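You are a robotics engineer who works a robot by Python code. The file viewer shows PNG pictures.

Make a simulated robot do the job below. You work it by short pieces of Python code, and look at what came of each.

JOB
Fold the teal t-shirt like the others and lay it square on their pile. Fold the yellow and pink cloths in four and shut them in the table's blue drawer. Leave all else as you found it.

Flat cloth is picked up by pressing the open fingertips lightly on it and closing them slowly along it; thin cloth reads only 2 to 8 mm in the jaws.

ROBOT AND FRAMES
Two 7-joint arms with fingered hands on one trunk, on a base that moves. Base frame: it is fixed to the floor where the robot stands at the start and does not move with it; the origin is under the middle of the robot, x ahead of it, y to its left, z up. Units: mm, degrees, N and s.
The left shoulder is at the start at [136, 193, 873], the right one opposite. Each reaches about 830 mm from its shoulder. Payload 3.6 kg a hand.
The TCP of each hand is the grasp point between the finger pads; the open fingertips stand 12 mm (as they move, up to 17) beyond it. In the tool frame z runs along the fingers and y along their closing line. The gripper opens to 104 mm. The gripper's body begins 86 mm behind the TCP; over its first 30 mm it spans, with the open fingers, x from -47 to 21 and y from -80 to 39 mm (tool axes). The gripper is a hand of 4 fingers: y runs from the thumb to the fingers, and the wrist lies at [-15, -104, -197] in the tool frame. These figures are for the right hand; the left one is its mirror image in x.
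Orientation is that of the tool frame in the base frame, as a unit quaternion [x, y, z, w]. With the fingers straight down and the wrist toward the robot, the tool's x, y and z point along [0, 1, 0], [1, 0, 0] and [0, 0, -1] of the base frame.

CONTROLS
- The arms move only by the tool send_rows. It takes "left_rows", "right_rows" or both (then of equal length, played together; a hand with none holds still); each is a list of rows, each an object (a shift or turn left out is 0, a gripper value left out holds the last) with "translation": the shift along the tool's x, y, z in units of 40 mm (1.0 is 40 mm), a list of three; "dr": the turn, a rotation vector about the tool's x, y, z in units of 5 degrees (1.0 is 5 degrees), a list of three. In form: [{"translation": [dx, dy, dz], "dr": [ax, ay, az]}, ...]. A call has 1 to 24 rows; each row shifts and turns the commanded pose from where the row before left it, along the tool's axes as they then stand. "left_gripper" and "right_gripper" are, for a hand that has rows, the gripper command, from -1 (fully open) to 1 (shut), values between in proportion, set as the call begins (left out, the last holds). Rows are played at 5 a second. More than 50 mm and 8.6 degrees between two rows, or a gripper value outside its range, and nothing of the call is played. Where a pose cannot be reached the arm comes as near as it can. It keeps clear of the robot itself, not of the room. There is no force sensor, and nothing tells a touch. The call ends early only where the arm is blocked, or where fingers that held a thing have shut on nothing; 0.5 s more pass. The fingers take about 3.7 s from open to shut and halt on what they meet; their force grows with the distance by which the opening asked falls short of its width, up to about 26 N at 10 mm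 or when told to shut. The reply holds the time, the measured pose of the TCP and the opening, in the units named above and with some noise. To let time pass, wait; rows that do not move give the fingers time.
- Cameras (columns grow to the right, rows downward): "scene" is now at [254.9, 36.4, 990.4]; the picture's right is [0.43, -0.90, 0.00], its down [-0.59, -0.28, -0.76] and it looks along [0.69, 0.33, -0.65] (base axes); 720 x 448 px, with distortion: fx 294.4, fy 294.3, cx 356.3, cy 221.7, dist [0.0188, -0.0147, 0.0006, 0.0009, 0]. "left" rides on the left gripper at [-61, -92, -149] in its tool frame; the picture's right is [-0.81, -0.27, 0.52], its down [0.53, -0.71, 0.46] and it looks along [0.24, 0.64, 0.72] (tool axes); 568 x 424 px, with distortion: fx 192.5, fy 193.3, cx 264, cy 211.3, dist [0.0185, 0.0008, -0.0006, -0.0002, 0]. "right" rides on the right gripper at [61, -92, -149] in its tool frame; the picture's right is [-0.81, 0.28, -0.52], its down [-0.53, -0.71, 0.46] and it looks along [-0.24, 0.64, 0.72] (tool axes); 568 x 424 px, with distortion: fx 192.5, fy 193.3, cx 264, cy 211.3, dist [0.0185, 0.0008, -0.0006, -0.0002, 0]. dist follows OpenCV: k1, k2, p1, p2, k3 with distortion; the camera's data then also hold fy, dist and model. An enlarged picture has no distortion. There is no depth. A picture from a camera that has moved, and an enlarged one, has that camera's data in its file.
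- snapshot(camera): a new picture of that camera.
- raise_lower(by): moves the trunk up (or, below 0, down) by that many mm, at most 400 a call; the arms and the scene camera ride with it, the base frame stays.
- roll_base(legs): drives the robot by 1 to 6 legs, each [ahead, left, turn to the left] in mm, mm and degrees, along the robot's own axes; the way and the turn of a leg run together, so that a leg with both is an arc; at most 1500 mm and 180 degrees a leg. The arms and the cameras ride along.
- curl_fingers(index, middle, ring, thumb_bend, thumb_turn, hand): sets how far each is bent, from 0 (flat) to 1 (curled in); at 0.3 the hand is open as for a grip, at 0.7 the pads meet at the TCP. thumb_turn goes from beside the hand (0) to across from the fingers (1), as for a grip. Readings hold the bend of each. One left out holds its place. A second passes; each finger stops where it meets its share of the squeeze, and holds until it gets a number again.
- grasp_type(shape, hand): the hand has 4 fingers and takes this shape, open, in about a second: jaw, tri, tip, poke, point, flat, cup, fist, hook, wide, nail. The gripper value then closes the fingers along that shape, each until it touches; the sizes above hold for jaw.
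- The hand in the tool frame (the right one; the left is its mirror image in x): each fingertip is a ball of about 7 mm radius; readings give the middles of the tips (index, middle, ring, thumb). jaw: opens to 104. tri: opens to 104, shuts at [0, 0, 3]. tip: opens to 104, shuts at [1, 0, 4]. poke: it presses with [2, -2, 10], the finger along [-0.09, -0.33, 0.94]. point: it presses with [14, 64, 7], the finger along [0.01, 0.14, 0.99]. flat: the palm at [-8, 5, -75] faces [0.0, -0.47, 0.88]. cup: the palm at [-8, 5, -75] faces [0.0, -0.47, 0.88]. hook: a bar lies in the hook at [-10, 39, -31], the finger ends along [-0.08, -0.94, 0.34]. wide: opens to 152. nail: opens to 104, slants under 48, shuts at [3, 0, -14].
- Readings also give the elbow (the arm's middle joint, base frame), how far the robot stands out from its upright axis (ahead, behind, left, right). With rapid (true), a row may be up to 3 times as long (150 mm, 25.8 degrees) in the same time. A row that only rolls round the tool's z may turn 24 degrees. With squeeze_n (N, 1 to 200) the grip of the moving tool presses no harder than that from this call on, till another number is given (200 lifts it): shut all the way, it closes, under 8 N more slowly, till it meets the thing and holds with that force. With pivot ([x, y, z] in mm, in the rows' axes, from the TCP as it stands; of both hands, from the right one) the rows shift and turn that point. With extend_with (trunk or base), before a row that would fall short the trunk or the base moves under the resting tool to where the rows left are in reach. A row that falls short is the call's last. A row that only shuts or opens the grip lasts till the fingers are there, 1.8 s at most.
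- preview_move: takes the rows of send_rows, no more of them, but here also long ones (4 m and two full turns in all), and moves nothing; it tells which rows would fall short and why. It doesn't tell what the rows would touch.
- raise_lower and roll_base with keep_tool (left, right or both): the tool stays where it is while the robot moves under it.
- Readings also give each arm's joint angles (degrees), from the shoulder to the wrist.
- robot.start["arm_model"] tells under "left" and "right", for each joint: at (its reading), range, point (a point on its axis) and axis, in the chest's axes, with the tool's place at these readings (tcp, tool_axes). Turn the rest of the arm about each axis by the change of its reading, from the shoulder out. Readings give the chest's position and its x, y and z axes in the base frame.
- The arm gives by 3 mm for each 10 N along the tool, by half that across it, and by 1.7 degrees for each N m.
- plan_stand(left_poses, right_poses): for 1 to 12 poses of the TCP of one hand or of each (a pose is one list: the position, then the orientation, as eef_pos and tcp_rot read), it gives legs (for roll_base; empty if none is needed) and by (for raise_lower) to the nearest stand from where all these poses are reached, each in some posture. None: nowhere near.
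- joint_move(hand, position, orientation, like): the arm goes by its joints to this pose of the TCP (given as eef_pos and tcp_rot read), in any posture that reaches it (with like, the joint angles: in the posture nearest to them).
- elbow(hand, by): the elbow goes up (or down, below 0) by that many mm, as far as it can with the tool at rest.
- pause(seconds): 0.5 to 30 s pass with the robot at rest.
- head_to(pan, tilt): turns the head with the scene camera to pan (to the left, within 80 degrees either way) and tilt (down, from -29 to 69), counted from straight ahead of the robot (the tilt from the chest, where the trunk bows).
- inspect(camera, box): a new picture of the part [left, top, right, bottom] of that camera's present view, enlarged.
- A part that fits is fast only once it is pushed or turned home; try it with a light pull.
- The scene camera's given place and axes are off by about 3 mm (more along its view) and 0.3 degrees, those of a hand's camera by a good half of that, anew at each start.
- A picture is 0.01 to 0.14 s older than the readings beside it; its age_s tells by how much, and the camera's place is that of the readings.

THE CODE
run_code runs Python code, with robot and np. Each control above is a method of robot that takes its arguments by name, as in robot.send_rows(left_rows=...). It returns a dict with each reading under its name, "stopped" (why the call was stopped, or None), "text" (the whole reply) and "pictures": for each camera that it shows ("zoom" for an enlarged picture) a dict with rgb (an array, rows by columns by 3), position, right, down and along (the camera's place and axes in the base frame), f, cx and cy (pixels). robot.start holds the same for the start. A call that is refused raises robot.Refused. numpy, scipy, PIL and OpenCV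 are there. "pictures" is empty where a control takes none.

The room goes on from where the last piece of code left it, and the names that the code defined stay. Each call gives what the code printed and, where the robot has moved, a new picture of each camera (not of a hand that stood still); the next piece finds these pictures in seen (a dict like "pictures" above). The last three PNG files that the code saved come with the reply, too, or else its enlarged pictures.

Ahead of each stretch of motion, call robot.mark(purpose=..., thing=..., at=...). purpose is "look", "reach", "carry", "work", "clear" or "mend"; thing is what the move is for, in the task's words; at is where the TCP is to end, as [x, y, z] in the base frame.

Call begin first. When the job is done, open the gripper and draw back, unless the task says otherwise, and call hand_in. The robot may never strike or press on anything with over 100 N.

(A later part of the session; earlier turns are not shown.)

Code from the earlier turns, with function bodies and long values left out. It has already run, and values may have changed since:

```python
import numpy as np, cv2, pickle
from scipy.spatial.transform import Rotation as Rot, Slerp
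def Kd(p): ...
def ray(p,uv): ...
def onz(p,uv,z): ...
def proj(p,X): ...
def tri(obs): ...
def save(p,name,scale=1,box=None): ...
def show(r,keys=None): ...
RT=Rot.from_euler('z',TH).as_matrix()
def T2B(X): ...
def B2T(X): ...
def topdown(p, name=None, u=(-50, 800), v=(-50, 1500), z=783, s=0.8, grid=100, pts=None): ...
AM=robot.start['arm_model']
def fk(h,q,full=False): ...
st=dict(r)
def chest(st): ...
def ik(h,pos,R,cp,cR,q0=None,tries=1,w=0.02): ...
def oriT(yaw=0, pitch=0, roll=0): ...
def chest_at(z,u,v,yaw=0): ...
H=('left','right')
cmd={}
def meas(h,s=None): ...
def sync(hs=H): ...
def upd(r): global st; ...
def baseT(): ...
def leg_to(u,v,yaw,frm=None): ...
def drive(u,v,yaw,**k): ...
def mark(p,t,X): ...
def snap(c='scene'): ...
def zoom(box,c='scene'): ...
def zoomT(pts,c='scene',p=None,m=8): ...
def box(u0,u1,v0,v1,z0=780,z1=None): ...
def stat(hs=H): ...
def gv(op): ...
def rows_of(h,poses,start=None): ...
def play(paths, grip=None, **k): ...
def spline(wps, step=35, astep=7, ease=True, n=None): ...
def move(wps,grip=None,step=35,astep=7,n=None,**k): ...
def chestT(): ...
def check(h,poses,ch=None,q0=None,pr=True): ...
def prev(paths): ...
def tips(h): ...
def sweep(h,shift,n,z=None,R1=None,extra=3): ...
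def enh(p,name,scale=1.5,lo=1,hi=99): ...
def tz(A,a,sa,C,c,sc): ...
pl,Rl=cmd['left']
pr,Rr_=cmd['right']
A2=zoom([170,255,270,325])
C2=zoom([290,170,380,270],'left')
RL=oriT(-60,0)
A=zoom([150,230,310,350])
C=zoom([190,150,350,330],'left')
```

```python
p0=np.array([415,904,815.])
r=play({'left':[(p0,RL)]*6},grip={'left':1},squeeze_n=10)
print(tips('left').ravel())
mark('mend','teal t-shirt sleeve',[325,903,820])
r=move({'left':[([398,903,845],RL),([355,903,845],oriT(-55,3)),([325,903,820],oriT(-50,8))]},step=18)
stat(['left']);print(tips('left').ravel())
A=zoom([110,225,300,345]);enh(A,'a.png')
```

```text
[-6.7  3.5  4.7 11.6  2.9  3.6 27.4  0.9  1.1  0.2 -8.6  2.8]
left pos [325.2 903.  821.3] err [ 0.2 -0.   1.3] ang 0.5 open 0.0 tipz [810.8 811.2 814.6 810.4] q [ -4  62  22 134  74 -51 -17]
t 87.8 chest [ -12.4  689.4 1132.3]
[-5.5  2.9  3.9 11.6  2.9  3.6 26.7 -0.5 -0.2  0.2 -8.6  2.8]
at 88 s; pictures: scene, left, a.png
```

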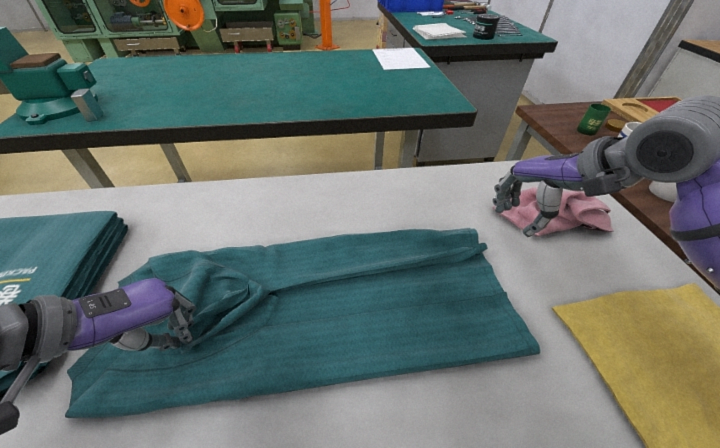

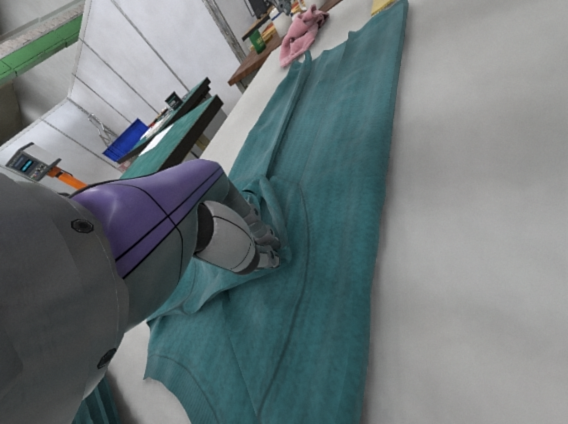

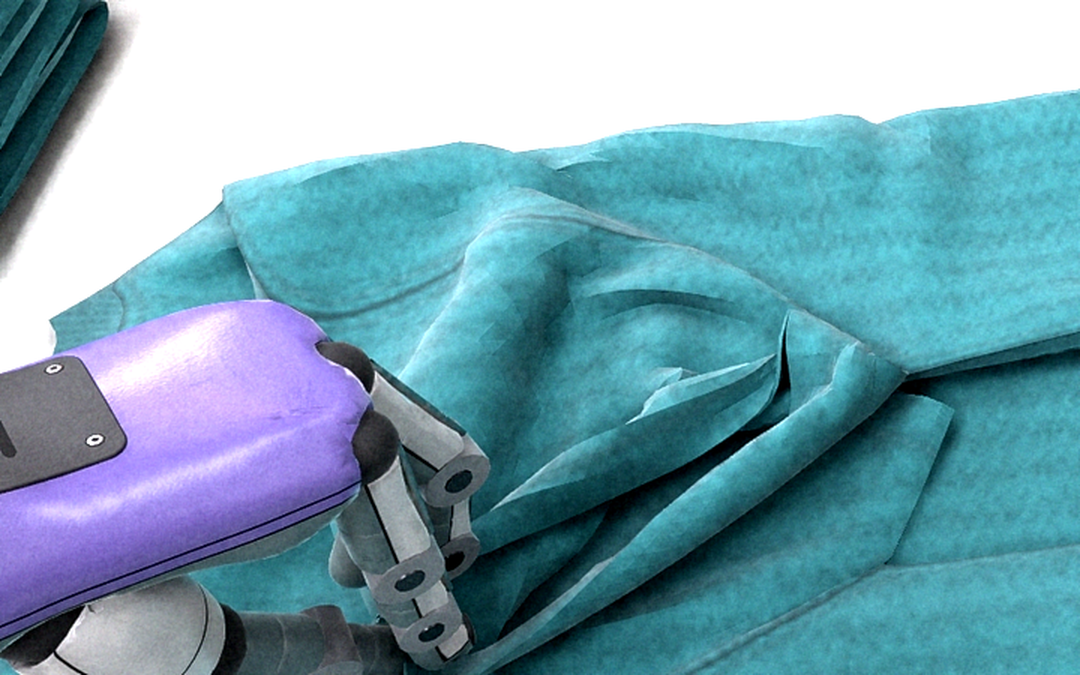

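```python
mark('clear','teal t-shirt',[330,880,920])
pl,Rl=cmd['left']
r=play({'left':[(pl+[-2*i,0,-1*i],Rl) for i in range(1,5)]},grip={'left':gv(40)})
r=move({'left':[([316,900,850],oriT(-58,4)),([330,880,920],oriT(-70,0))]},step=25)
stat(['left'])
topdown(snap(),'a.png',u=(200,650),v=(330,1130),z=790,s=1.2,grid=50);
A=zoom([110,225,300,365]);enh(A,'b.png')
B=zoom([430,210,570,370]);enh(B,'c.png')
for ub in (-90,-110):
    ch=chest_at(1133,ub,510)
    check('left',[([280,385,850],oriT(-80)),([280,385,792],oriT(-80)),([280,500,960],oriT(-80,10)),([280,620,815],oriT(-80,25))],ch)
    check('right',[([488,385,850],oriT(80)),([488,385,792],oriT(80)),([488,500,960],oriT(80,-10)),([488,620,815],oriT(80,-25))],ch)
```

```text
left pos [330.4 879.4 920.5] err [ 0.4 -0.6  0.5] ang 0.4 open 38.7 tipz [908.6 909.  912.9 910.5] q [  9  93  20 132 105 -52 -25]
t 90.7 chest [ -12.3  689.4 1132.2]
left err [70 83  0  0] q end [-64 107  59 124 152 -20 -97]
right err [0 0 0 0] q end [102 -16 -58  34  56 -84 -37]
left err [71 84  0  0] q end [-64 110  60 120 155 -21 -97]
right err [0 0 0 4] q end [111 -21 -83  15  85 -75 -45]
at 91 s; pictures: scene, left, a.png, b.png, c.png
```

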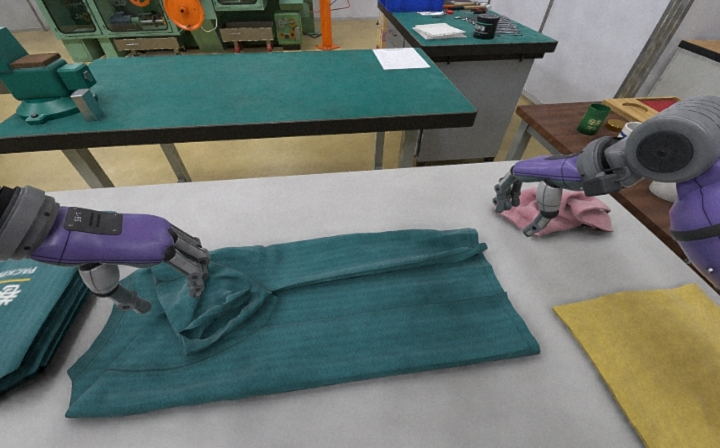

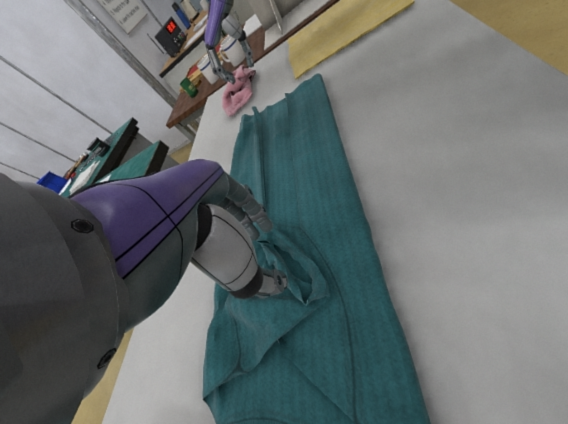

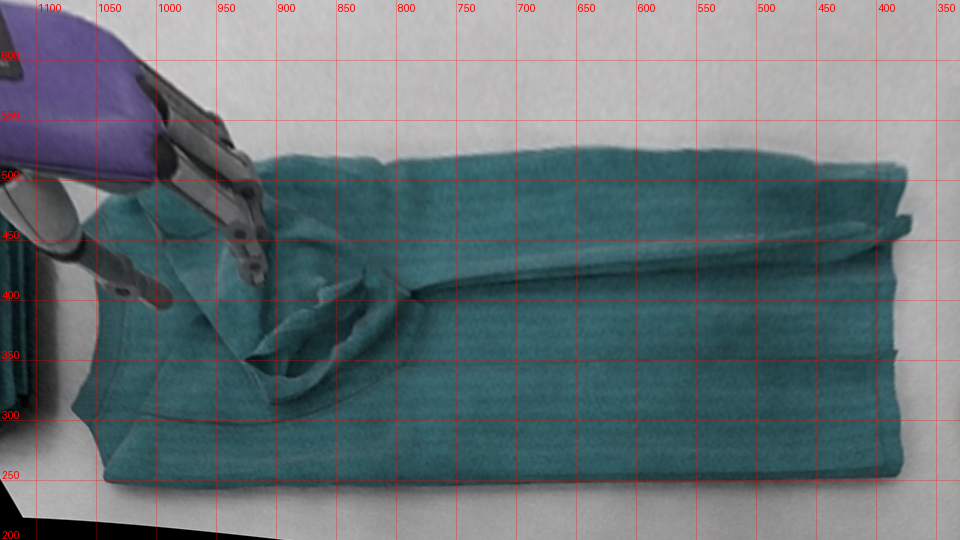

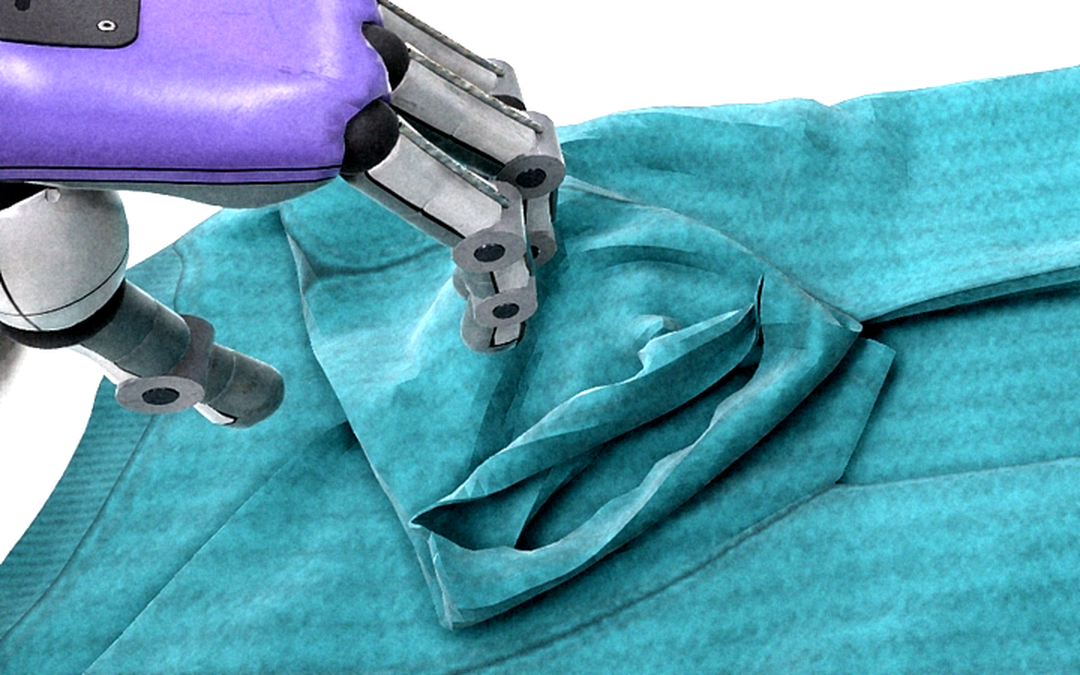

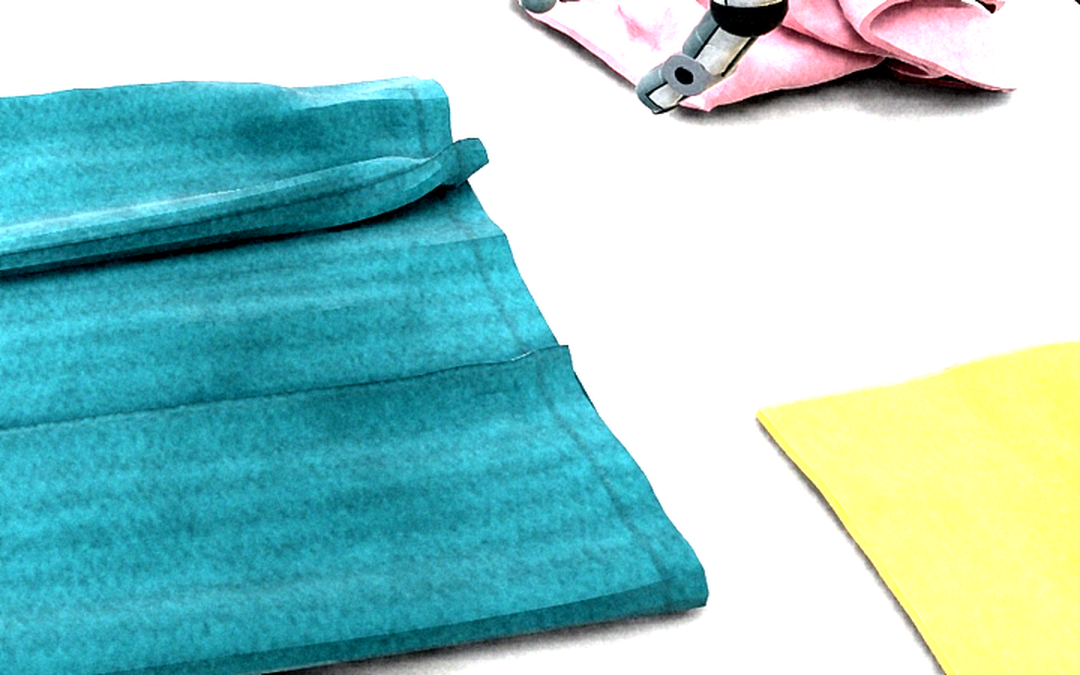

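```python
mark('reach','teal t-shirt hem',[290,690,920])
r=drive(-95,480,0,keep_tool='right'); stat()
RL=oriT(-80);RR=oriT(80)
pth=spline({'left':[([283,440,870],oriT(-78)),([281,392,820],RL),([281,392,792],RL)],'right':[([475,365,860],oriT(60)),([488,378,820],RR),([488,378,792],RR)]})
prev(pth)
```

```text
base [-100.9  485.1   -0.7]
left pos [284.7 711.  920.3] err [0. 0. 0.] ang 0.0 open 38.7 tipz [908.4 908.9 912.8 910.3] q [  9  93  20 132 105 -52 -25]
right pos [429.7 374.3 898.9] err [0. 0. 0.] ang 0.0 open 45.0 tipz [888.3 888.6 890.7 888.6] q [ 77  34 -40 119  39 -94  36]
t 95.5 chest [ -34.9  484.3 1133.2]
left hand would fall short: row 10, 11, 12, 13 (row 10: joint 1, 2 at its end (1 is at the shoulder); short by 5.0 mm and 0.0 degrees; another posture of the arm reaches the last pose; with extend_with the robot looks for a place from which the rows are in reach)
left fingertips at the last pose, as now bent (base frame): [[892.0, 340.0, 788.0], [908.0, 348.0, 788.0], [922.0, 355.0, 792.0], [873.0, 392.0, 789.0]]
right fingertips at the last pose, as now bent (base frame): [[1079.0, 440.0, 788.0], [1096.0, 442.0, 789.0], [1113.0, 445.0, 791.0], [1092.0, 382.0, 789.0]]
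at 96 s; pictures: scene, right, left
```

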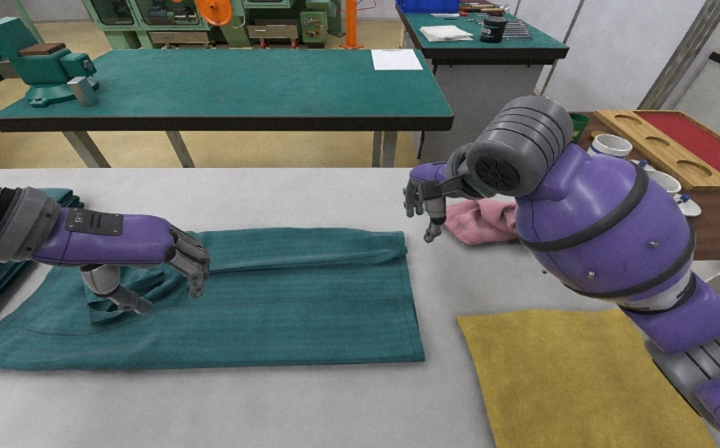

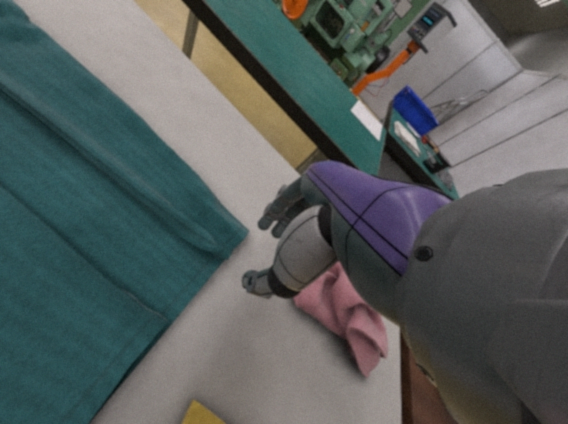

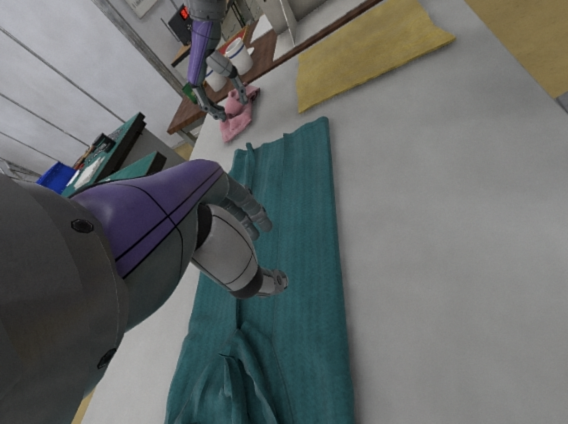

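```python
def postures(h,p,R_,ch=None,n=25):
    c,cr=ch or chestT();lo,hi=np.array(AM[h]['range']).T;out=[]
    for k in range(n):
        e,q=ik(h,p,R_,c,cr,lo+(hi-lo)*(.15+.7*np.random.rand(7)))
        if e<1:
            el=c+cr@fk(h,q,True)[2][3]; out.append((np.minimum(q-lo,hi-q).min(),q,el))
    out.sort(key=lambda x:x[2][2])
    for m,q,el in out: print('margin %.0f'%m,np.round(q).astype(int),'elbow',el)
    return out
print('now',B2T(st['left_elbow']))
o=postures('left',[281,392,830],RL)
```

```text
now [  22.2  987.8 1136. ]
margin 3 [  44  -16  -25  119 -159  112  140] elbow [ 72.5 577.2 839. ]
margin 13 [  53   -1  -36  119   37 -102  -23] elbow [120.2 653.9 841.3]
margin 2 [  42  -19  -23  119 -162  113  136] elbow [ 64.5 562.4 842.2]
margin 2 [  42  -19  -23  119   18 -113  -44] elbow [ 64.5 562.1 842.3]
margin 14 [  54    1  -38  119   38 -101  -21] elbow [127.2 663.8 844.2]
margin 15 [  55    2  -39  119   39 -100  -20] elbow [131.8 670.2 846.4]
margin 16 [ 56   3 -39 119  40 -99 -19] elbow [133.6 672.6 847.3]
margin 5 [  60    8  -44  119 -136   94  167] elbow [153.8 699.  860.2]
margin 21 [ 61   8 -44 119  45 -94 -13] elbow [154.8 700.2 860.9]
margin 25 [ 65  12 -49 119  48 -90  -9] elbow [171.  719.2 874.7]
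margin 25 [ 69  16 -54 119  51 -85  -5] elbow [185.8 735.3 890.1]
margin 25 [ 78  21 -63 119  55 -77   1] elbow [212.6 760.4 925.1]
margin 25 [ 79  21 -64 119  56 -76   2] elbow [214.7 762.2 928.3]
margin 25 [ 87  24 -72 119  59 -69   7] elbow [233.9 776.  961.3]
margin 25 [ 88  24 -73 119  59 -68   7] elbow [236.1 777.3 965.7]
margin 25 [100  26 -87 119  62 -57  14] elbow [ 258.9  786.2 1018.7]
margin 25 [106  26 -93 119  63 -52  17] elbow [ 267.3  786.3 1044.5]
margin 25 [ 133   18 -122  119   62  -27   37] elbow [ 285.5  748.7 1171. ]
at 96 s; pictures: none, as the robot has not moved
```

```python
def jpath(h,p,R_,like):
    c,cr=chestT();e,q1=ik(h,p,R_,c,cr,like);q0=np.array(st[h+'_joint angles'])
    P=np.array([c+cr@fk(h,q0+(q1-q0)*t)[0] for t in np.linspace(0,1,9)]);print(e,np.round(q1));print(P.T);return q1,P
def jmove(h,p,R_,like):
    r=upd(robot.joint_move(hand=h,position=[float(x) for x in T2B(p)],orientation=[float(x) for x in Rot.from_matrix(RT@R_).as_quat()],like=[float(x) for x in like]));sync([h]);return r
q1,P=jpath('left',[281,400,865],RL,[87,24,-72,119,59,-69,7])
if P[:,2].min()>850:
    mark('reach','teal t-shirt hem',[281,390,815])
    jmove('left',[281,400,865],RL,q1)
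    r=move({'left':[([281,394,845],RL),([281,390,815],RL)],'right':[([475,368,865],oriT(62)),([487,374,815],RR)]},grip={'left':gv(42),'right':gv(42)},astep=8)
    stat()
```

```text
0.0007326016261471973 [ 90.  25. -70. 121.  63. -72.   8.]
[[284.6 287.6 292.  298.3 304.2 306.3 302.4 292.8 281. ]
 [711.  715.4 698.5 662.5 612.3 554.4 495.7 442.5 400. ]
 [920.2 900.2 879.5 863.  853.8 852.6 856.8 862.3 865. ]]
left pos [281.3 390.2 814.3] err [ 0.3  0.2 -0.7] ang 0.2 open 41.2 tipz [803.5 803.9 807.9 804.9] q [ 85  24 -74 117  57 -67   5]
right pos [487.  374.7 815.8] err [-0.   0.7  0.8] ang 0.5 open 43.7 tipz [805.5 805.  808.3 806.2] q [ 83  27 -42  74  79 -80 -53]
t 100.9 chest [ -35.   484.2 1133.4]
at 101 s; pictures: scene, right, left
```

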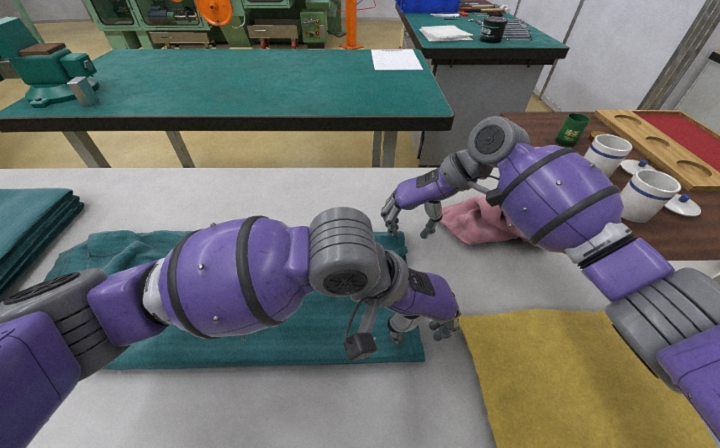

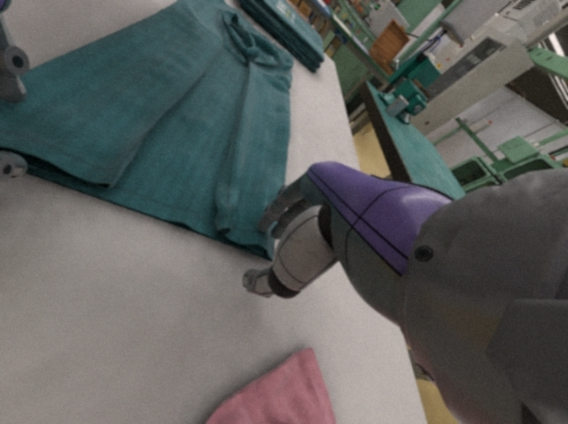

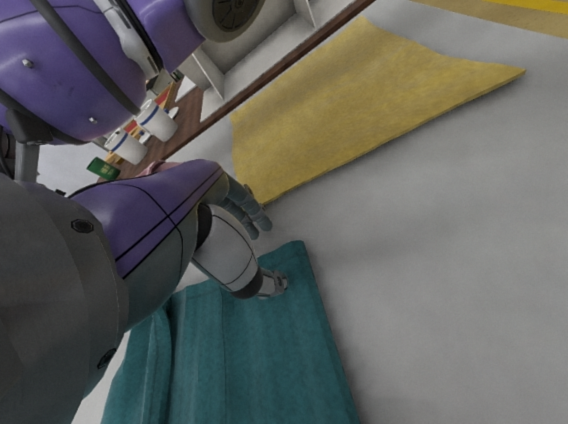

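```python
Lc=snap('left');Rc=snap('right');S=snap()
print(B2T(onz(Lc,[(302,240),(258,258),(215,279)],788)))
print(B2T(onz(Rc,[(271,257),(215,240),(110,203),(30,174)],782)))
print(B2T(onz(S,[(424,360),(404,232)],785)))
for h in H: p,R_=meas(h); print(h,(tips(h)@R_.T+p))
ZR=zoom([190,160,330,300],'right');ZL=zoom([210,190,350,330],'left')
```

```text
[[253.5 381.6 788. ]
 [307.5 382.7 788. ]
 [370.7 388.1 788. ]]
[[518.8 387.3 782. ]
 [449.9 382.6 782. ]
 [356.  380.9 782. ]
 [305.2 380.9 782. ]]
[[255.7 380.8 785. ]
 [515.7 378.1 785. ]]
left [[280.1 361.6 810.5]
 [297.2 364.9 810.9]
 [313.4 367.3 814.9]
 [276.3 418.8 811.9]]
right [[485.8 403.3 812.5]
 [503.2 399.7 812. ]
 [519.  397.7 815.3]
 [481.8 346.1 813.2]]
at 101 s; pictures: 148_zoom.png, 149_zoom.png
```

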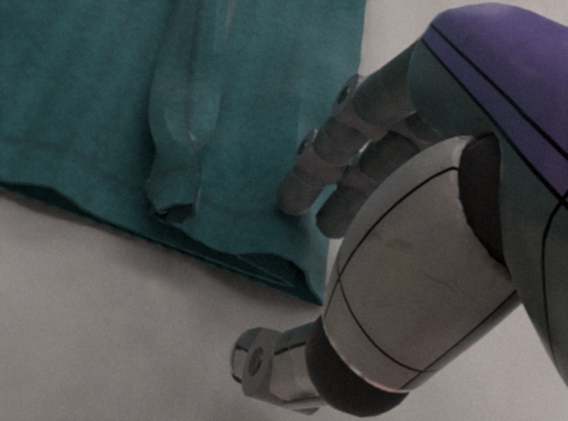

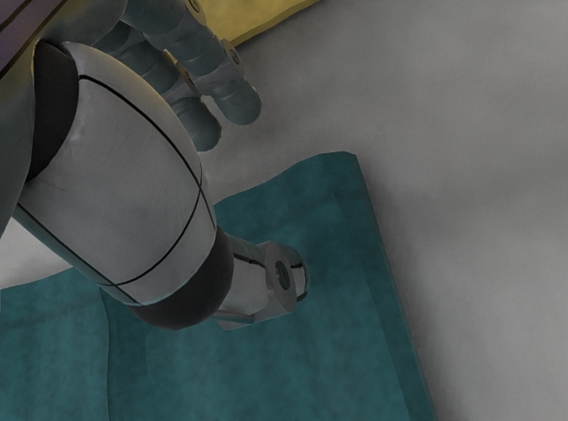

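```python
RL=oriT(-82,-8);RR=oriT(82,8)
r=move({'left':[([279,383,792],RL)],'right':[([482,385,791],RR)]},step=12)
stat()
mark('work','teal t-shirt hem',[279,440,880])
r=play({'left':sweep('left',-17,7),'right':sweep('right',17,7)},grip={'left':1,'right':1},squeeze_n=15)
stat(); print(tips('left').ravel(),tips('right').ravel())
r=move({'left':[([277,412,830],oriT(-82,-3)),([277,440,880],oriT(-82,0))],'right':[([485,412,830],oriT(82,3)),([485,440,880],oriT(82,0))]},step=25)
stat(); print(tips('left').ravel(),tips('right').ravel())
ZR=zoom([90,130,340,340],'right');ZL=zoom([170,170,370,370],'left')
```

```text
left pos [278.8 382.7 794.3] err [-0.2 -0.3  2.3] ang 0.3 open 40.9 tipz [779.4 779.5 784.1 788.9] q [ 88  18 -77 111  58 -73   5]
right pos [482.4 385.  795.8] err [ 0.4 -0.   4.8] ang 0.3 open 44.6 tipz [789.2 788.7 792.1 782.2] q [ 79  27 -38  71  84 -77 -61]
t 102.2 chest [ -35.9  484.2 1133.5]
left pos [276.3 400.5 793.4] err [-0.3  0.7  1.4] ang 0.1 open 0.0 tipz [781.8 780.3 786.7 784. ] q [ 87  21 -77 114  58 -73   4]
right pos [484.5 403.5 795.2] err [0.1 1.7 4.2] ang 0.6 open 0.0 tipz [783.8 784.  788.7 782.9] q [ 79  25 -39  71  83 -76 -60]
t 104.7 chest [ -35.8  484.5 1133.4]
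[ -7.1   2.8   4.3  11.5   2.    5.9  28.8  -0.2  -0.3   0.4 -10.7   3.9] [  5.2   5.2   5.2 -13.    4.    4.9 -27.6  -1.2  -0.5  -1.7 -11.7   3.6]
left pos [276.8 440.7 879.9] err [-0.2  0.7 -0.1] ang 0.3 open 0.0 tipz [868.6 867.6 873.1 868.3] q [ 91  32 -67 126  70 -72   4]
right pos [484.9 440.  881.3] err [-0.1  0.   1.3] ang 0.3 open 0.0 tipz [870.6 870.5 874.8 870. ] q [ 90  21 -43  76  77 -85 -44]
t 106.4 chest [ -35.1  484.3 1133.3]
[-4.3  3.   4.3 12.7  1.3  5.3 28.8 -0.2 -0.3  0.9 -7.8  4.6] [  9.4   1.9   3.7 -10.9   1.    3.8 -27.6  -1.2  -0.5   1.1  -9.8   4.3]
at 106 s; pictures: scene, right, left, 153_zoom.png, 154_zoom.png
```

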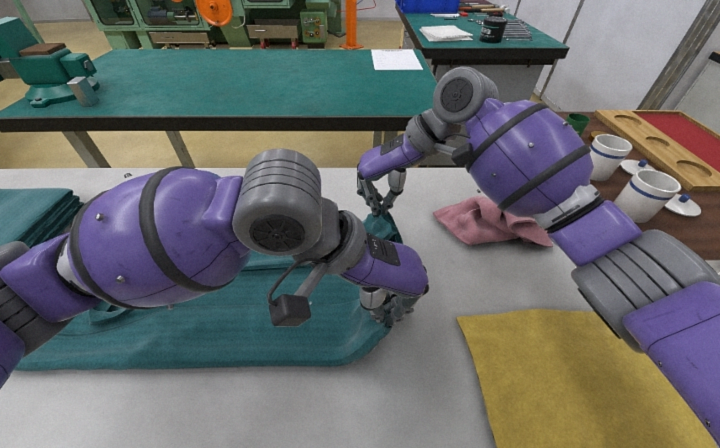

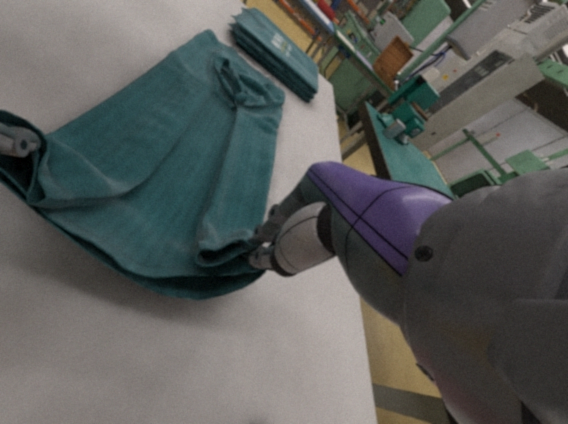

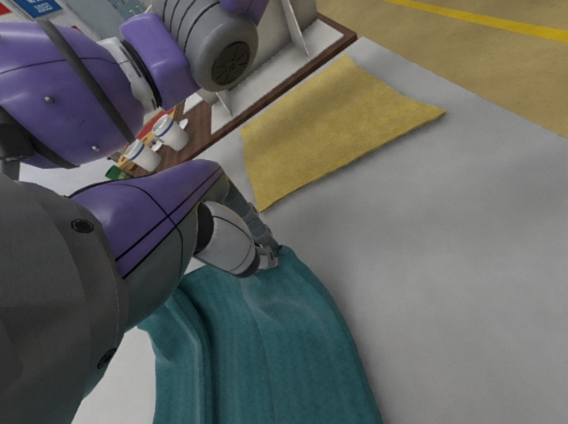

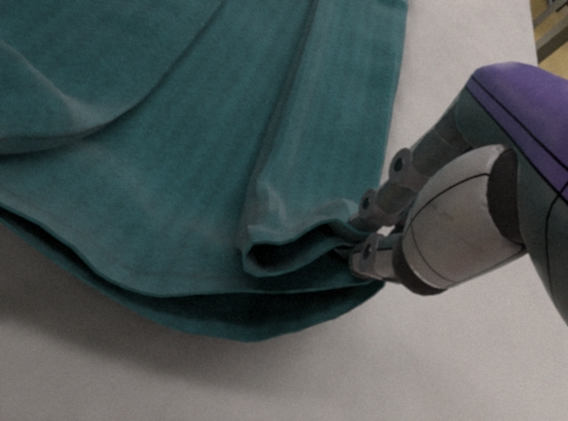

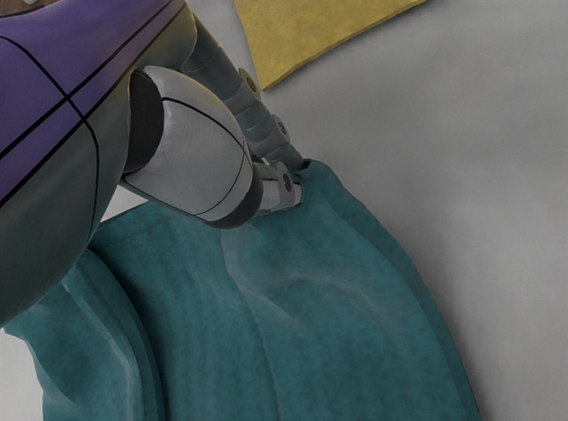

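```python
mark('work','teal t-shirt hem',[270,930,985])
pth=spline({'left':[([272,480,945],oriT(-84,5)),([269,535,985],oriT(-85,12))],'right':[([494,480,945],oriT(84,-5)),([498,535,985],oriT(85,-12))]},step=30)
prev(pth);r=play(pth);stat()
b=baseT()
r=drive(b[0]+4,b[1]+385,0);stat()
topdown(snap(),'a.png',u=(200,650),v=(500,1130),z=790,s=1.2,grid=50);
```

```text
every row is in reach
left fingertips at the last pose, as now bent (base frame): [[832.0, 496.0, 981.0], [846.0, 503.0, 980.0], [860.0, 512.0, 985.0], [832.0, 508.0, 979.0]]
right fingertips at the last pose, as now bent (base frame): [[1045.0, 564.0, 982.0], [1065.0, 567.0, 982.0], [1082.0, 570.0, 986.0], [1055.0, 555.0, 984.0]]
left pos [268.6 535.3 984.8] err [-0.4  0.3 -0.2] ang 0.3 open 0.0 tipz [974.2 972.9 978.1 971.7] q [ 89  56 -45 134  99 -66 -13]
right pos [497.1 534.3 986.5] err [-0.9 -0.7  1.5] ang 0.3 open 0.0 tipz [975.5 975.6 980.2 977.3] q [113   0 -51  54  74 -95 -38]
t 108.3 chest [ -35.3  484.2 1134. ]
base [-94.2 874.4  -0.1]
left pos [273.4 925.3 984.7] err [0. 0. 0.] ang 0.0 open 0.0 tipz [974.1 972.8 977.9 972.6] q [ 89  56 -45 134  99 -66 -13]
right pos [502.  926.2 986. ] err [0. 0. 0.] ang 0.0 open 0.0 tipz [975.  975.1 979.8 976.8] q [113   0 -51  54  74 -95 -38]
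t 112.3 chest [ -30.4  872.6 1134. ]
at 112 s; pictures: scene, right, left, a.png
```

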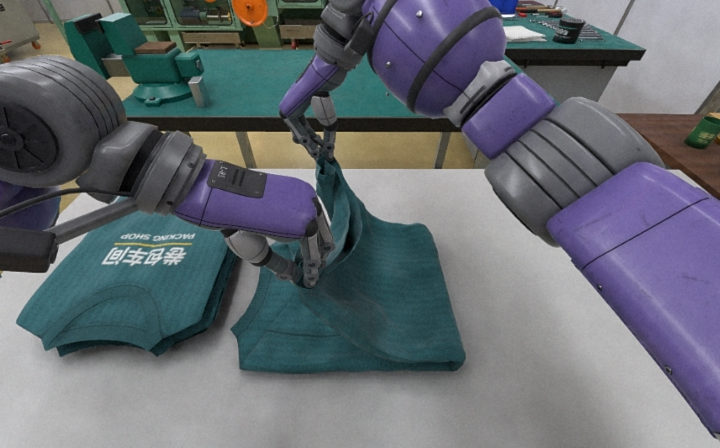

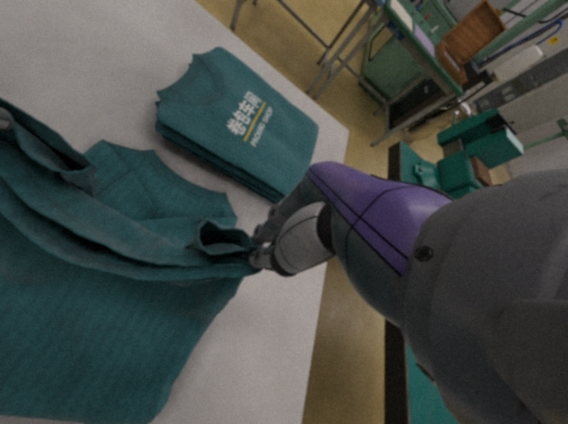

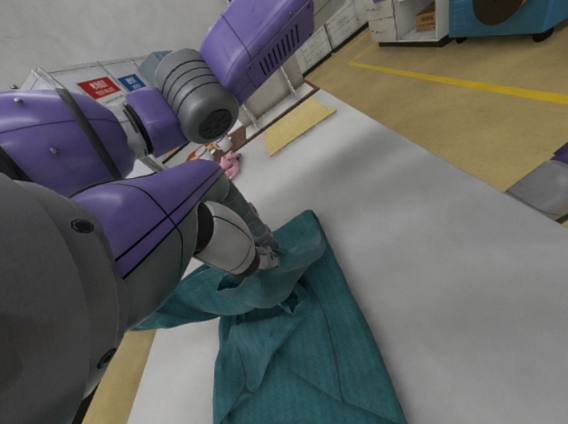

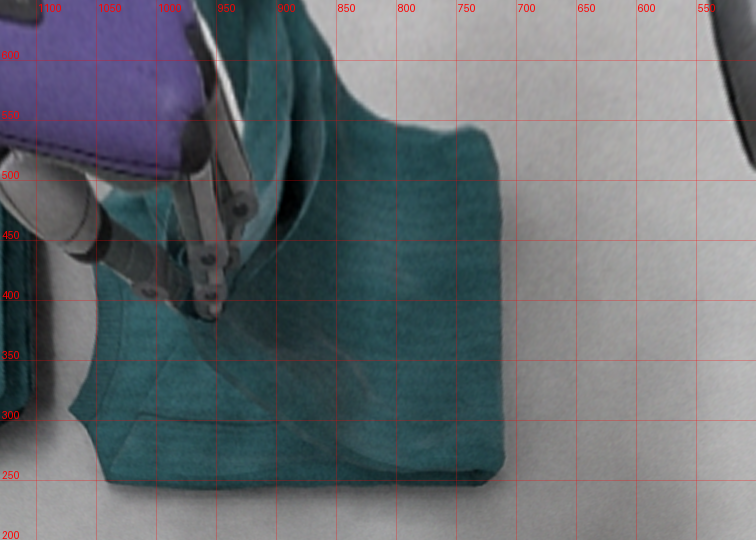

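```python
mark('work','teal t-shirt hem',[262,1020,818])
pth=spline({'left':[([262,975,925],oriT(-85,16)),([260,1008,862],oriT(-85,20)),([261,1020,818],oriT(-85,22))],'right':[([511,975,925],oriT(82,-12)),([513,1008,862],oriT(78,-12)),([512,1018,822],oriT(75,-12))]},step=25)
prev(pth);check('right',pth['right'])
```

```text
every row is in reach
left fingertips at the last pose, as now bent (base frame): [[688.0, 959.0, 815.0], [703.0, 965.0, 814.0], [716.0, 975.0, 818.0], [689.0, 970.0, 811.0]]
right fingertips at the last pose, as now bent (base frame): [[923.0, 1034.0, 818.0], [943.0, 1034.0, 818.0], [960.0, 1033.0, 822.0], [931.0, 1023.0, 820.0]]
right err [0 0 0 0 0 0 0 0 0 0] q end [105 -18 -57  24  65 -70 -41]
at 112 s; pictures: scene
```

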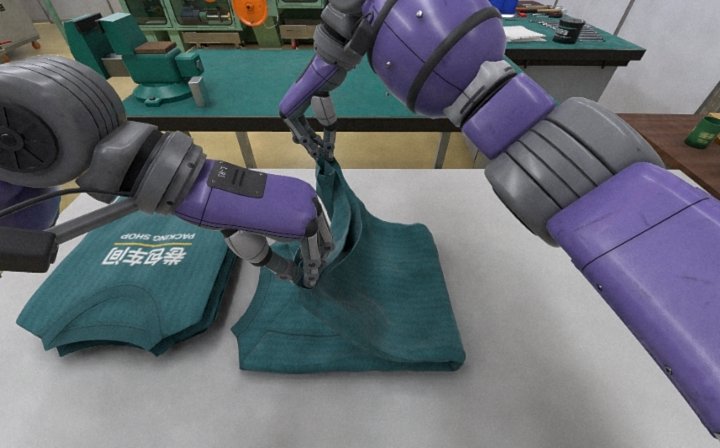

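```python
r=play(pth);stat()
topdown(snap(),'a.png',u=(200,650),v=(600,1130),z=795,s=1.6,grid=50);
```

```text
left pos [ 260.7 1020.3  818.2] err [-0.3  0.3  0.2] ang 0.3 open 0.0 tipz [808.3 806.8 811.4 804.9] q [ 49  75 -43 122 122 -43 -74]
right pos [ 511.9 1018.6  821.9] err [-0.1  0.6 -0.1] ang 0.3 open 0.0 tipz [810.9 811.7 815.6 813.5] q [109 -16 -78  24  87 -66 -39]
t 115.9 chest [ -30.5  873.3 1134.1]
at 116 s; pictures: scene, right, left, a.png
```

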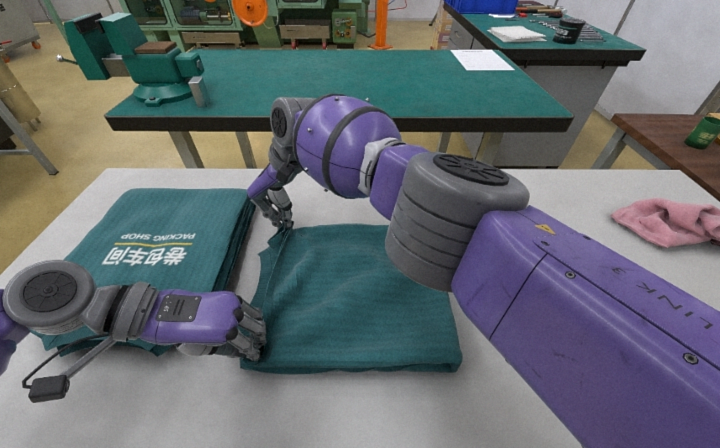

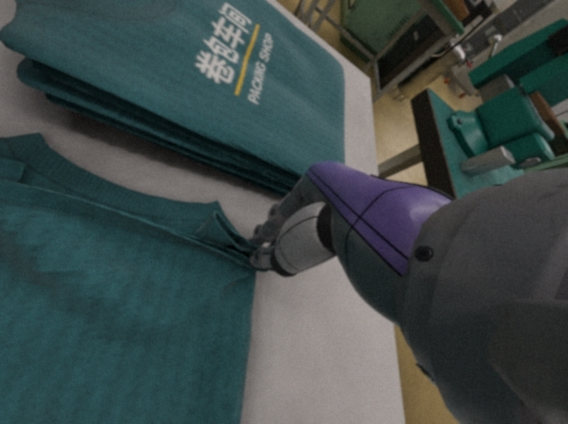

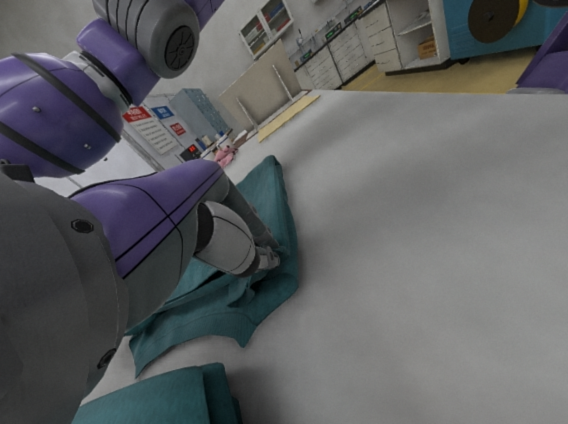

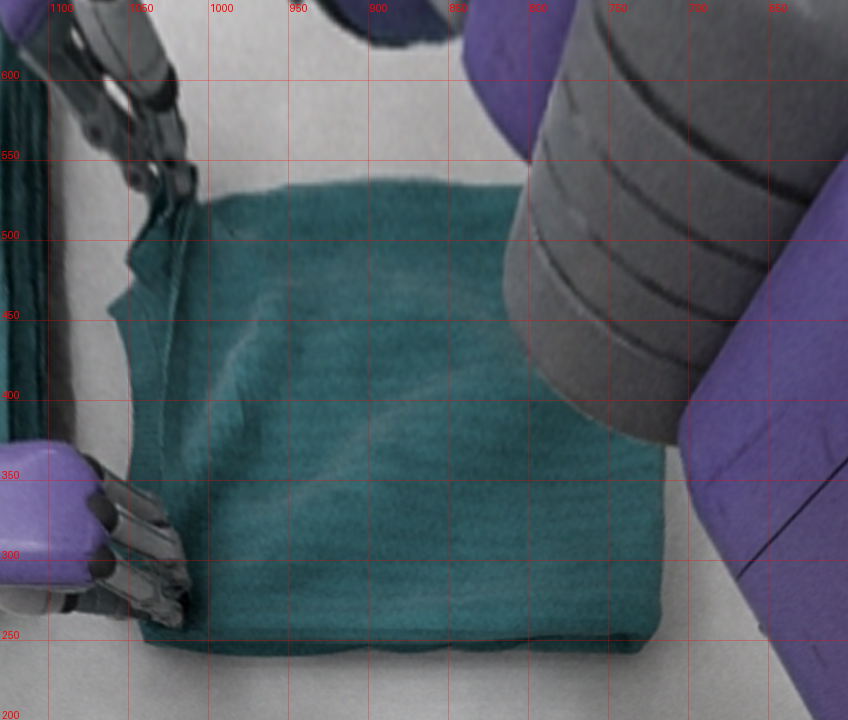

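```python
mark('clear','teal t-shirt',[265,1040,890])
pl,Rl=cmd['left'];pr,Rr_=cmd['right']
r=play({'left':[(pl+[0,3,-3],Rl),(pl+[0,7,-3],Rl),(pl+[0,11,-2],Rl),(pl+[0,15,0],Rl),(pl+[0,20,4],Rl)],'right':[(pr+[-1,3,-4],Rr_),(pr+[-2,6,-6],Rr_),(pr+[-2,9,-6],Rr_),(pr+[-3,12,-4],Rr_),(pr+[-3,14,0],Rr_)]},grip={'left':gv(44),'right':gv(44)})
r=move({'left':[([262,1048,850],oriT(-82,14)),([265,1040,895],oriT(-60,5))],'right':[([506,1030,855],oriT(75,-5)),([495,1000,900],oriT(75,0))]},step=25)
stat()
topdown(snap(),'a.png',u=(200,650),v=(600,1130),z=795,s=1.6,grid=50);
ZR=zoom([0,150,340,420],'right');enh(ZR,'b.png')
```

```text
left pos [ 265.3 1041.1  895. ] err [0.3 1.1 0. ] ang 0.1 open 43.0 tipz [886.4 885.9 890.  882.5] q [ 60  85 -38 142  85 -47  -6]
right pos [ 495.3 1000.5  900. ] err [0.3 0.5 0. ] ang 0.3 open 43.9 tipz [888.9 889.4 893.1 890.2] q [114   6 -82  63  93 -58 -22]
t 119.2 chest [ -30.4  873.2 1134.6]
at 119 s; pictures: scene, right, left, a.png, b.png
```

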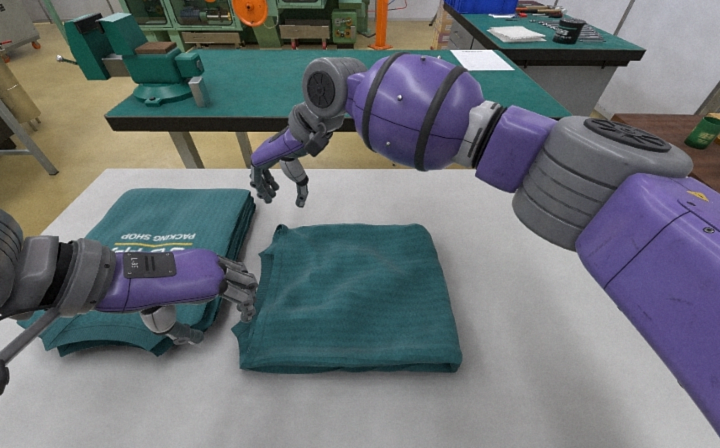

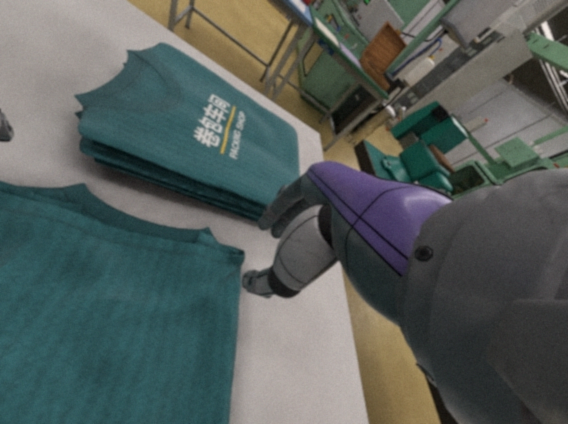

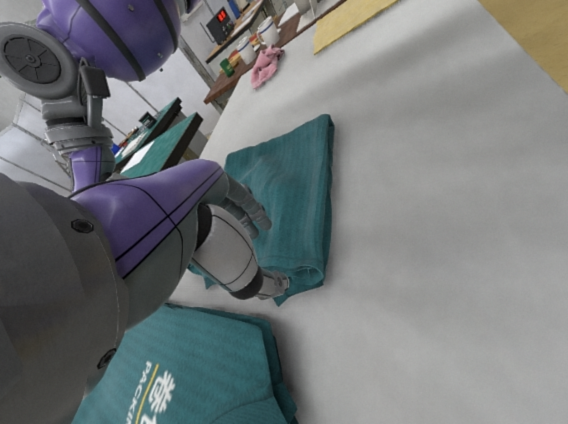

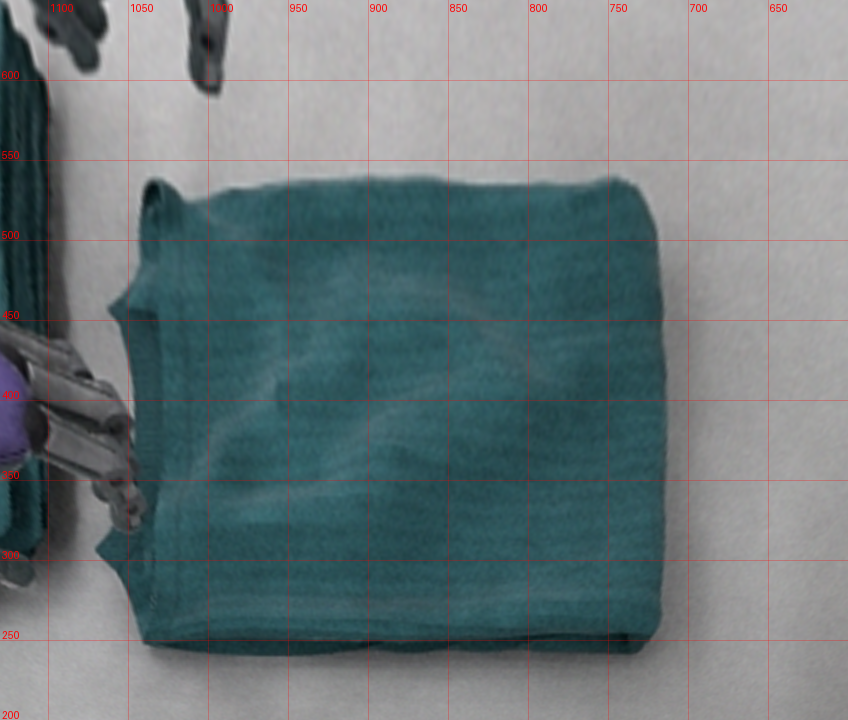

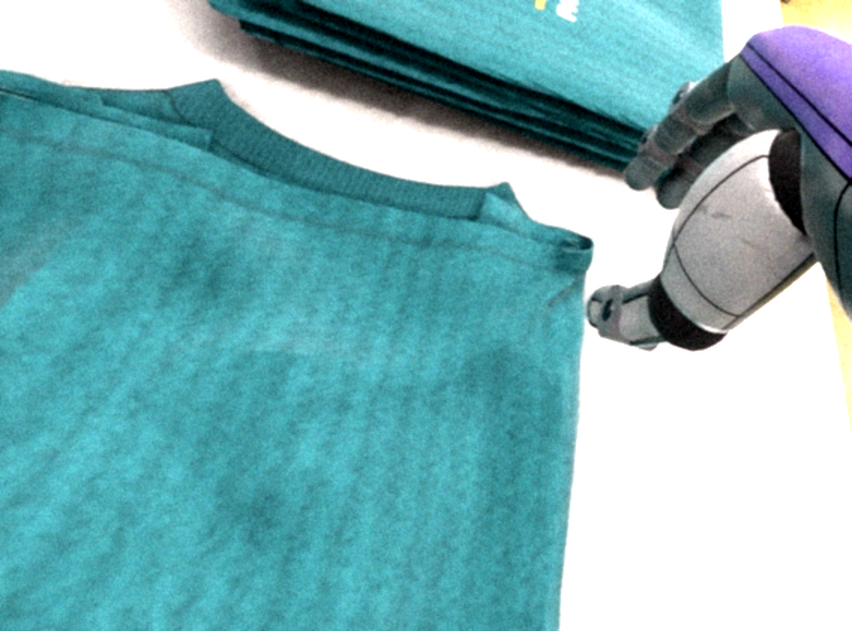

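```python
def clear_u(th):
    pts=np.array([(20,100),(20,-100),(-30,170),(-30,-170),(-100,200),(-100,-200),(-270,180),(-270,-180)],float);a=np.radians(th)
    return -30-(pts[:,0]*np.cos(a)-pts[:,1]*np.sin(a)).max()
def chest_at(z,u,v,yaw=0):
    x=np.interp(z,[776,887,1133,1187,1312],[125,118.4,64,48,0]);pt=np.interp(z,[776,887,1133,1187,1312],[48,44.5,31.3,27.4,10])
    Rz=Rot.from_euler('z',yaw,degrees=True).as_matrix()
    return np.array([u,v,0])+Rz@np.array([x,0,z]),Rz@Rot.from_euler('y',pt,degrees=True).as_matrix()
qL0=[85,35,-55,100,45,-75,30];qR0=[85,25,-45,70,60,-75,-10]
for th in (30,45,60):
    ub=clear_u(th)
    for vb in (650,750,850):
        ch=chest_at(1133,ub,vb,th);s=''
        for h,p,q0 in(('left',[278,1040,792],qL0),('right',[495,1030,792],qR0)):
            e,q=ik(h,p,oriT(85,-5),*ch,q0); el=ch[0]+ch[1]@fk(h,q,True)[2][3]
            s+=' %s e%.0f %s el%s'%(h[0],e,np.round(q).astype(int),np.round(el).astype(int))
        print(th,round(ub),vb,s)
```

```text
30 -97 650  l e0 [  85   32  -67  105   31 -113  111] el[   5 1097  967] r e10 [106  -9 -58  11  75 -56 -44] el[ 290  737 1058]
30 -97 750  l e0 [ 100   23  -90  108   48 -113  137] el[  72 1178 1015] r e0 [ 90  15 -48  59  61 -69 -28] el[334 707 978]
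30 -97 850  l e0 [ 106    7  -99  105   59 -113  153] el[ 134 1214 1036] r e0 [ 81  32 -44  79  66 -73 -27] el[336 709 958]
45 -129 650  l e0 [  83    3  -60   82   13 -109   92] el[ -21 1017  940] r e0 [ 96  17 -43  37  63 -64 -35] el[ 317  721 1012]
45 -129 750  l e0 [  92   -2  -80   86   31 -113  115] el[  13 1111  976] r e0 [ 82  36 -39  68  66 -69 -27] el[338 705 973]
45 -129 850  l e0 [  99  -14  -93   83   45 -113  132] el[  57 1165 1007] r e0 [ 69  52 -33  84  74 -69 -28] el[334 708 975]
60 -162 650  l e3 [103 -21 -90  48  41 -87  98] el[ -34  978 1036] r e0 [ 87  40 -35  49  68 -66 -34] el[ 317  720 1000]
60 -162 750  l e22 [ 99 -21 -90  66  38 -98 110] el[ -38 1072 1016] r e0 [ 68  57 -27  71  76 -66 -29] el[329 710 991]
60 -162 850  l e60 [  92  -21  -90   80   33 -105  118] el[ -46 1159  985] r e0 [ 39  59   5  83  75 -72 -35] el[303 734 969]
at 119 s; pictures: none, as the robot has not moved
```

```python
def pair(c,yaw,z,half,pitch,dl=0,dr=0):
    a=np.radians(yaw);l=np.array([-np.sin(a),np.cos(a)])
    return (np.r_[np.array(c)+half*l,z],oriT(yaw+dl,pitch)),(np.r_[np.array(c)-half*l,z],oriT(yaw+dr,pitch))
def liftpath(th):
    W=[pair([387,1020],90,850,108,0,-22,-5),pair([387,985],86,950,108,8,-24,-5),pair([387,950],75,1070,110,20,-24,0),pair([387,950],58,1170,112,35,-22,8),pair([390,1000],th,1230,112,45,-15,15)]
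    return [w[0] for w in W],[w[1] for w in W]
for th,vb in ((35,700),(35,760),(45,680),(45,740)):
    ub=clear_u(th);ch=chest_at(1187,ub,vb,th);print(th,ub,vb)
    Lp,Rp=liftpath(th)
    e,Q=check('left',[([278,1040,792],oriT(68,-5))]+Lp,ch,qL0);print(np.round(Q[[0,2,3]]).astype(int).tolist())
    e,Q=check('right',[([495,1030,792],oriT(85,-5))]+Rp,ch,qR0);print(np.round(Q[[0,2,3]]).astype(int).tolist())
```

```text
35 -103.74068452088444 700
left err [0 0 0 0 0 0] q end [139  50 -90 124  32 -61  79]
[[67, 18, -60, 98, 11, -103, 87], [111, 18, -92, 116, 43, -113, 117], [130, 18, -93, 125, 50, -113, 114]]
right err [0 0 0 0 0 0] q end [ 84  34 -18 125  34 -80  28]
[[92, 4, -44, 24, 64, -57, -45], [83, 28, -37, 77, 64, -70, -19], [82, 39, -25, 96, 68, -72, -7]]
35 -103.74068452088444 760
left err [0 0 0 0 0 0] q end [147  42 -97 129  33 -69  91]
[[66, 12, -63, 100, 7, -109, 91], [117, 8, -99, 114, 52, -113, 129], [137, 6, -96, 122, 60, -113, 125]]
right err [0 0 0 0 0 0] q end [ 78  47 -10 130  44 -76  30]
[[82, 19, -46, 52, 63, -63, -35], [78, 38, -35, 86, 70, -70, -19], [76, 49, -22, 102, 77, -70, -9]]
45 -128.99494936611666 680
left err [0 0 0 0 0 0] q end [123  28 -73 114  25 -76  72]
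[[75, 5, -65, 81, 13, -95, 82], [96, 5, -77, 101, 24, -113, 93], [115, 7, -80, 112, 33, -113, 93]]
right err [0 0 0 0 0 0] q end [ 78  50 -10 116  50 -65  19]
[[90, 15, -41, 26, 65, -58, -45], [81, 39, -33, 77, 68, -68, -20], [77, 51, -21, 96, 72, -68, -8]]
45 -128.99494936611666 740
left err [0 0 0 0 0 0] q end [135  23 -85 117  28 -81  86]
[[73, 0, -68, 83, 9, -100, 86], [106, -2, -89, 101, 37, -113, 109], [125, -2, -88, 110, 44, -113, 107]]
right err [0 0 0 0 0 0] q end [ 67  59   2 120  60 -63  18]
[[79, 29, -41, 52, 66, -62, -36], [74, 49, -29, 86, 74, -67, -20], [68, 62, -15, 101, 82, -65, -10]]
at 119 s; pictures: none, as the robot has not moved
```

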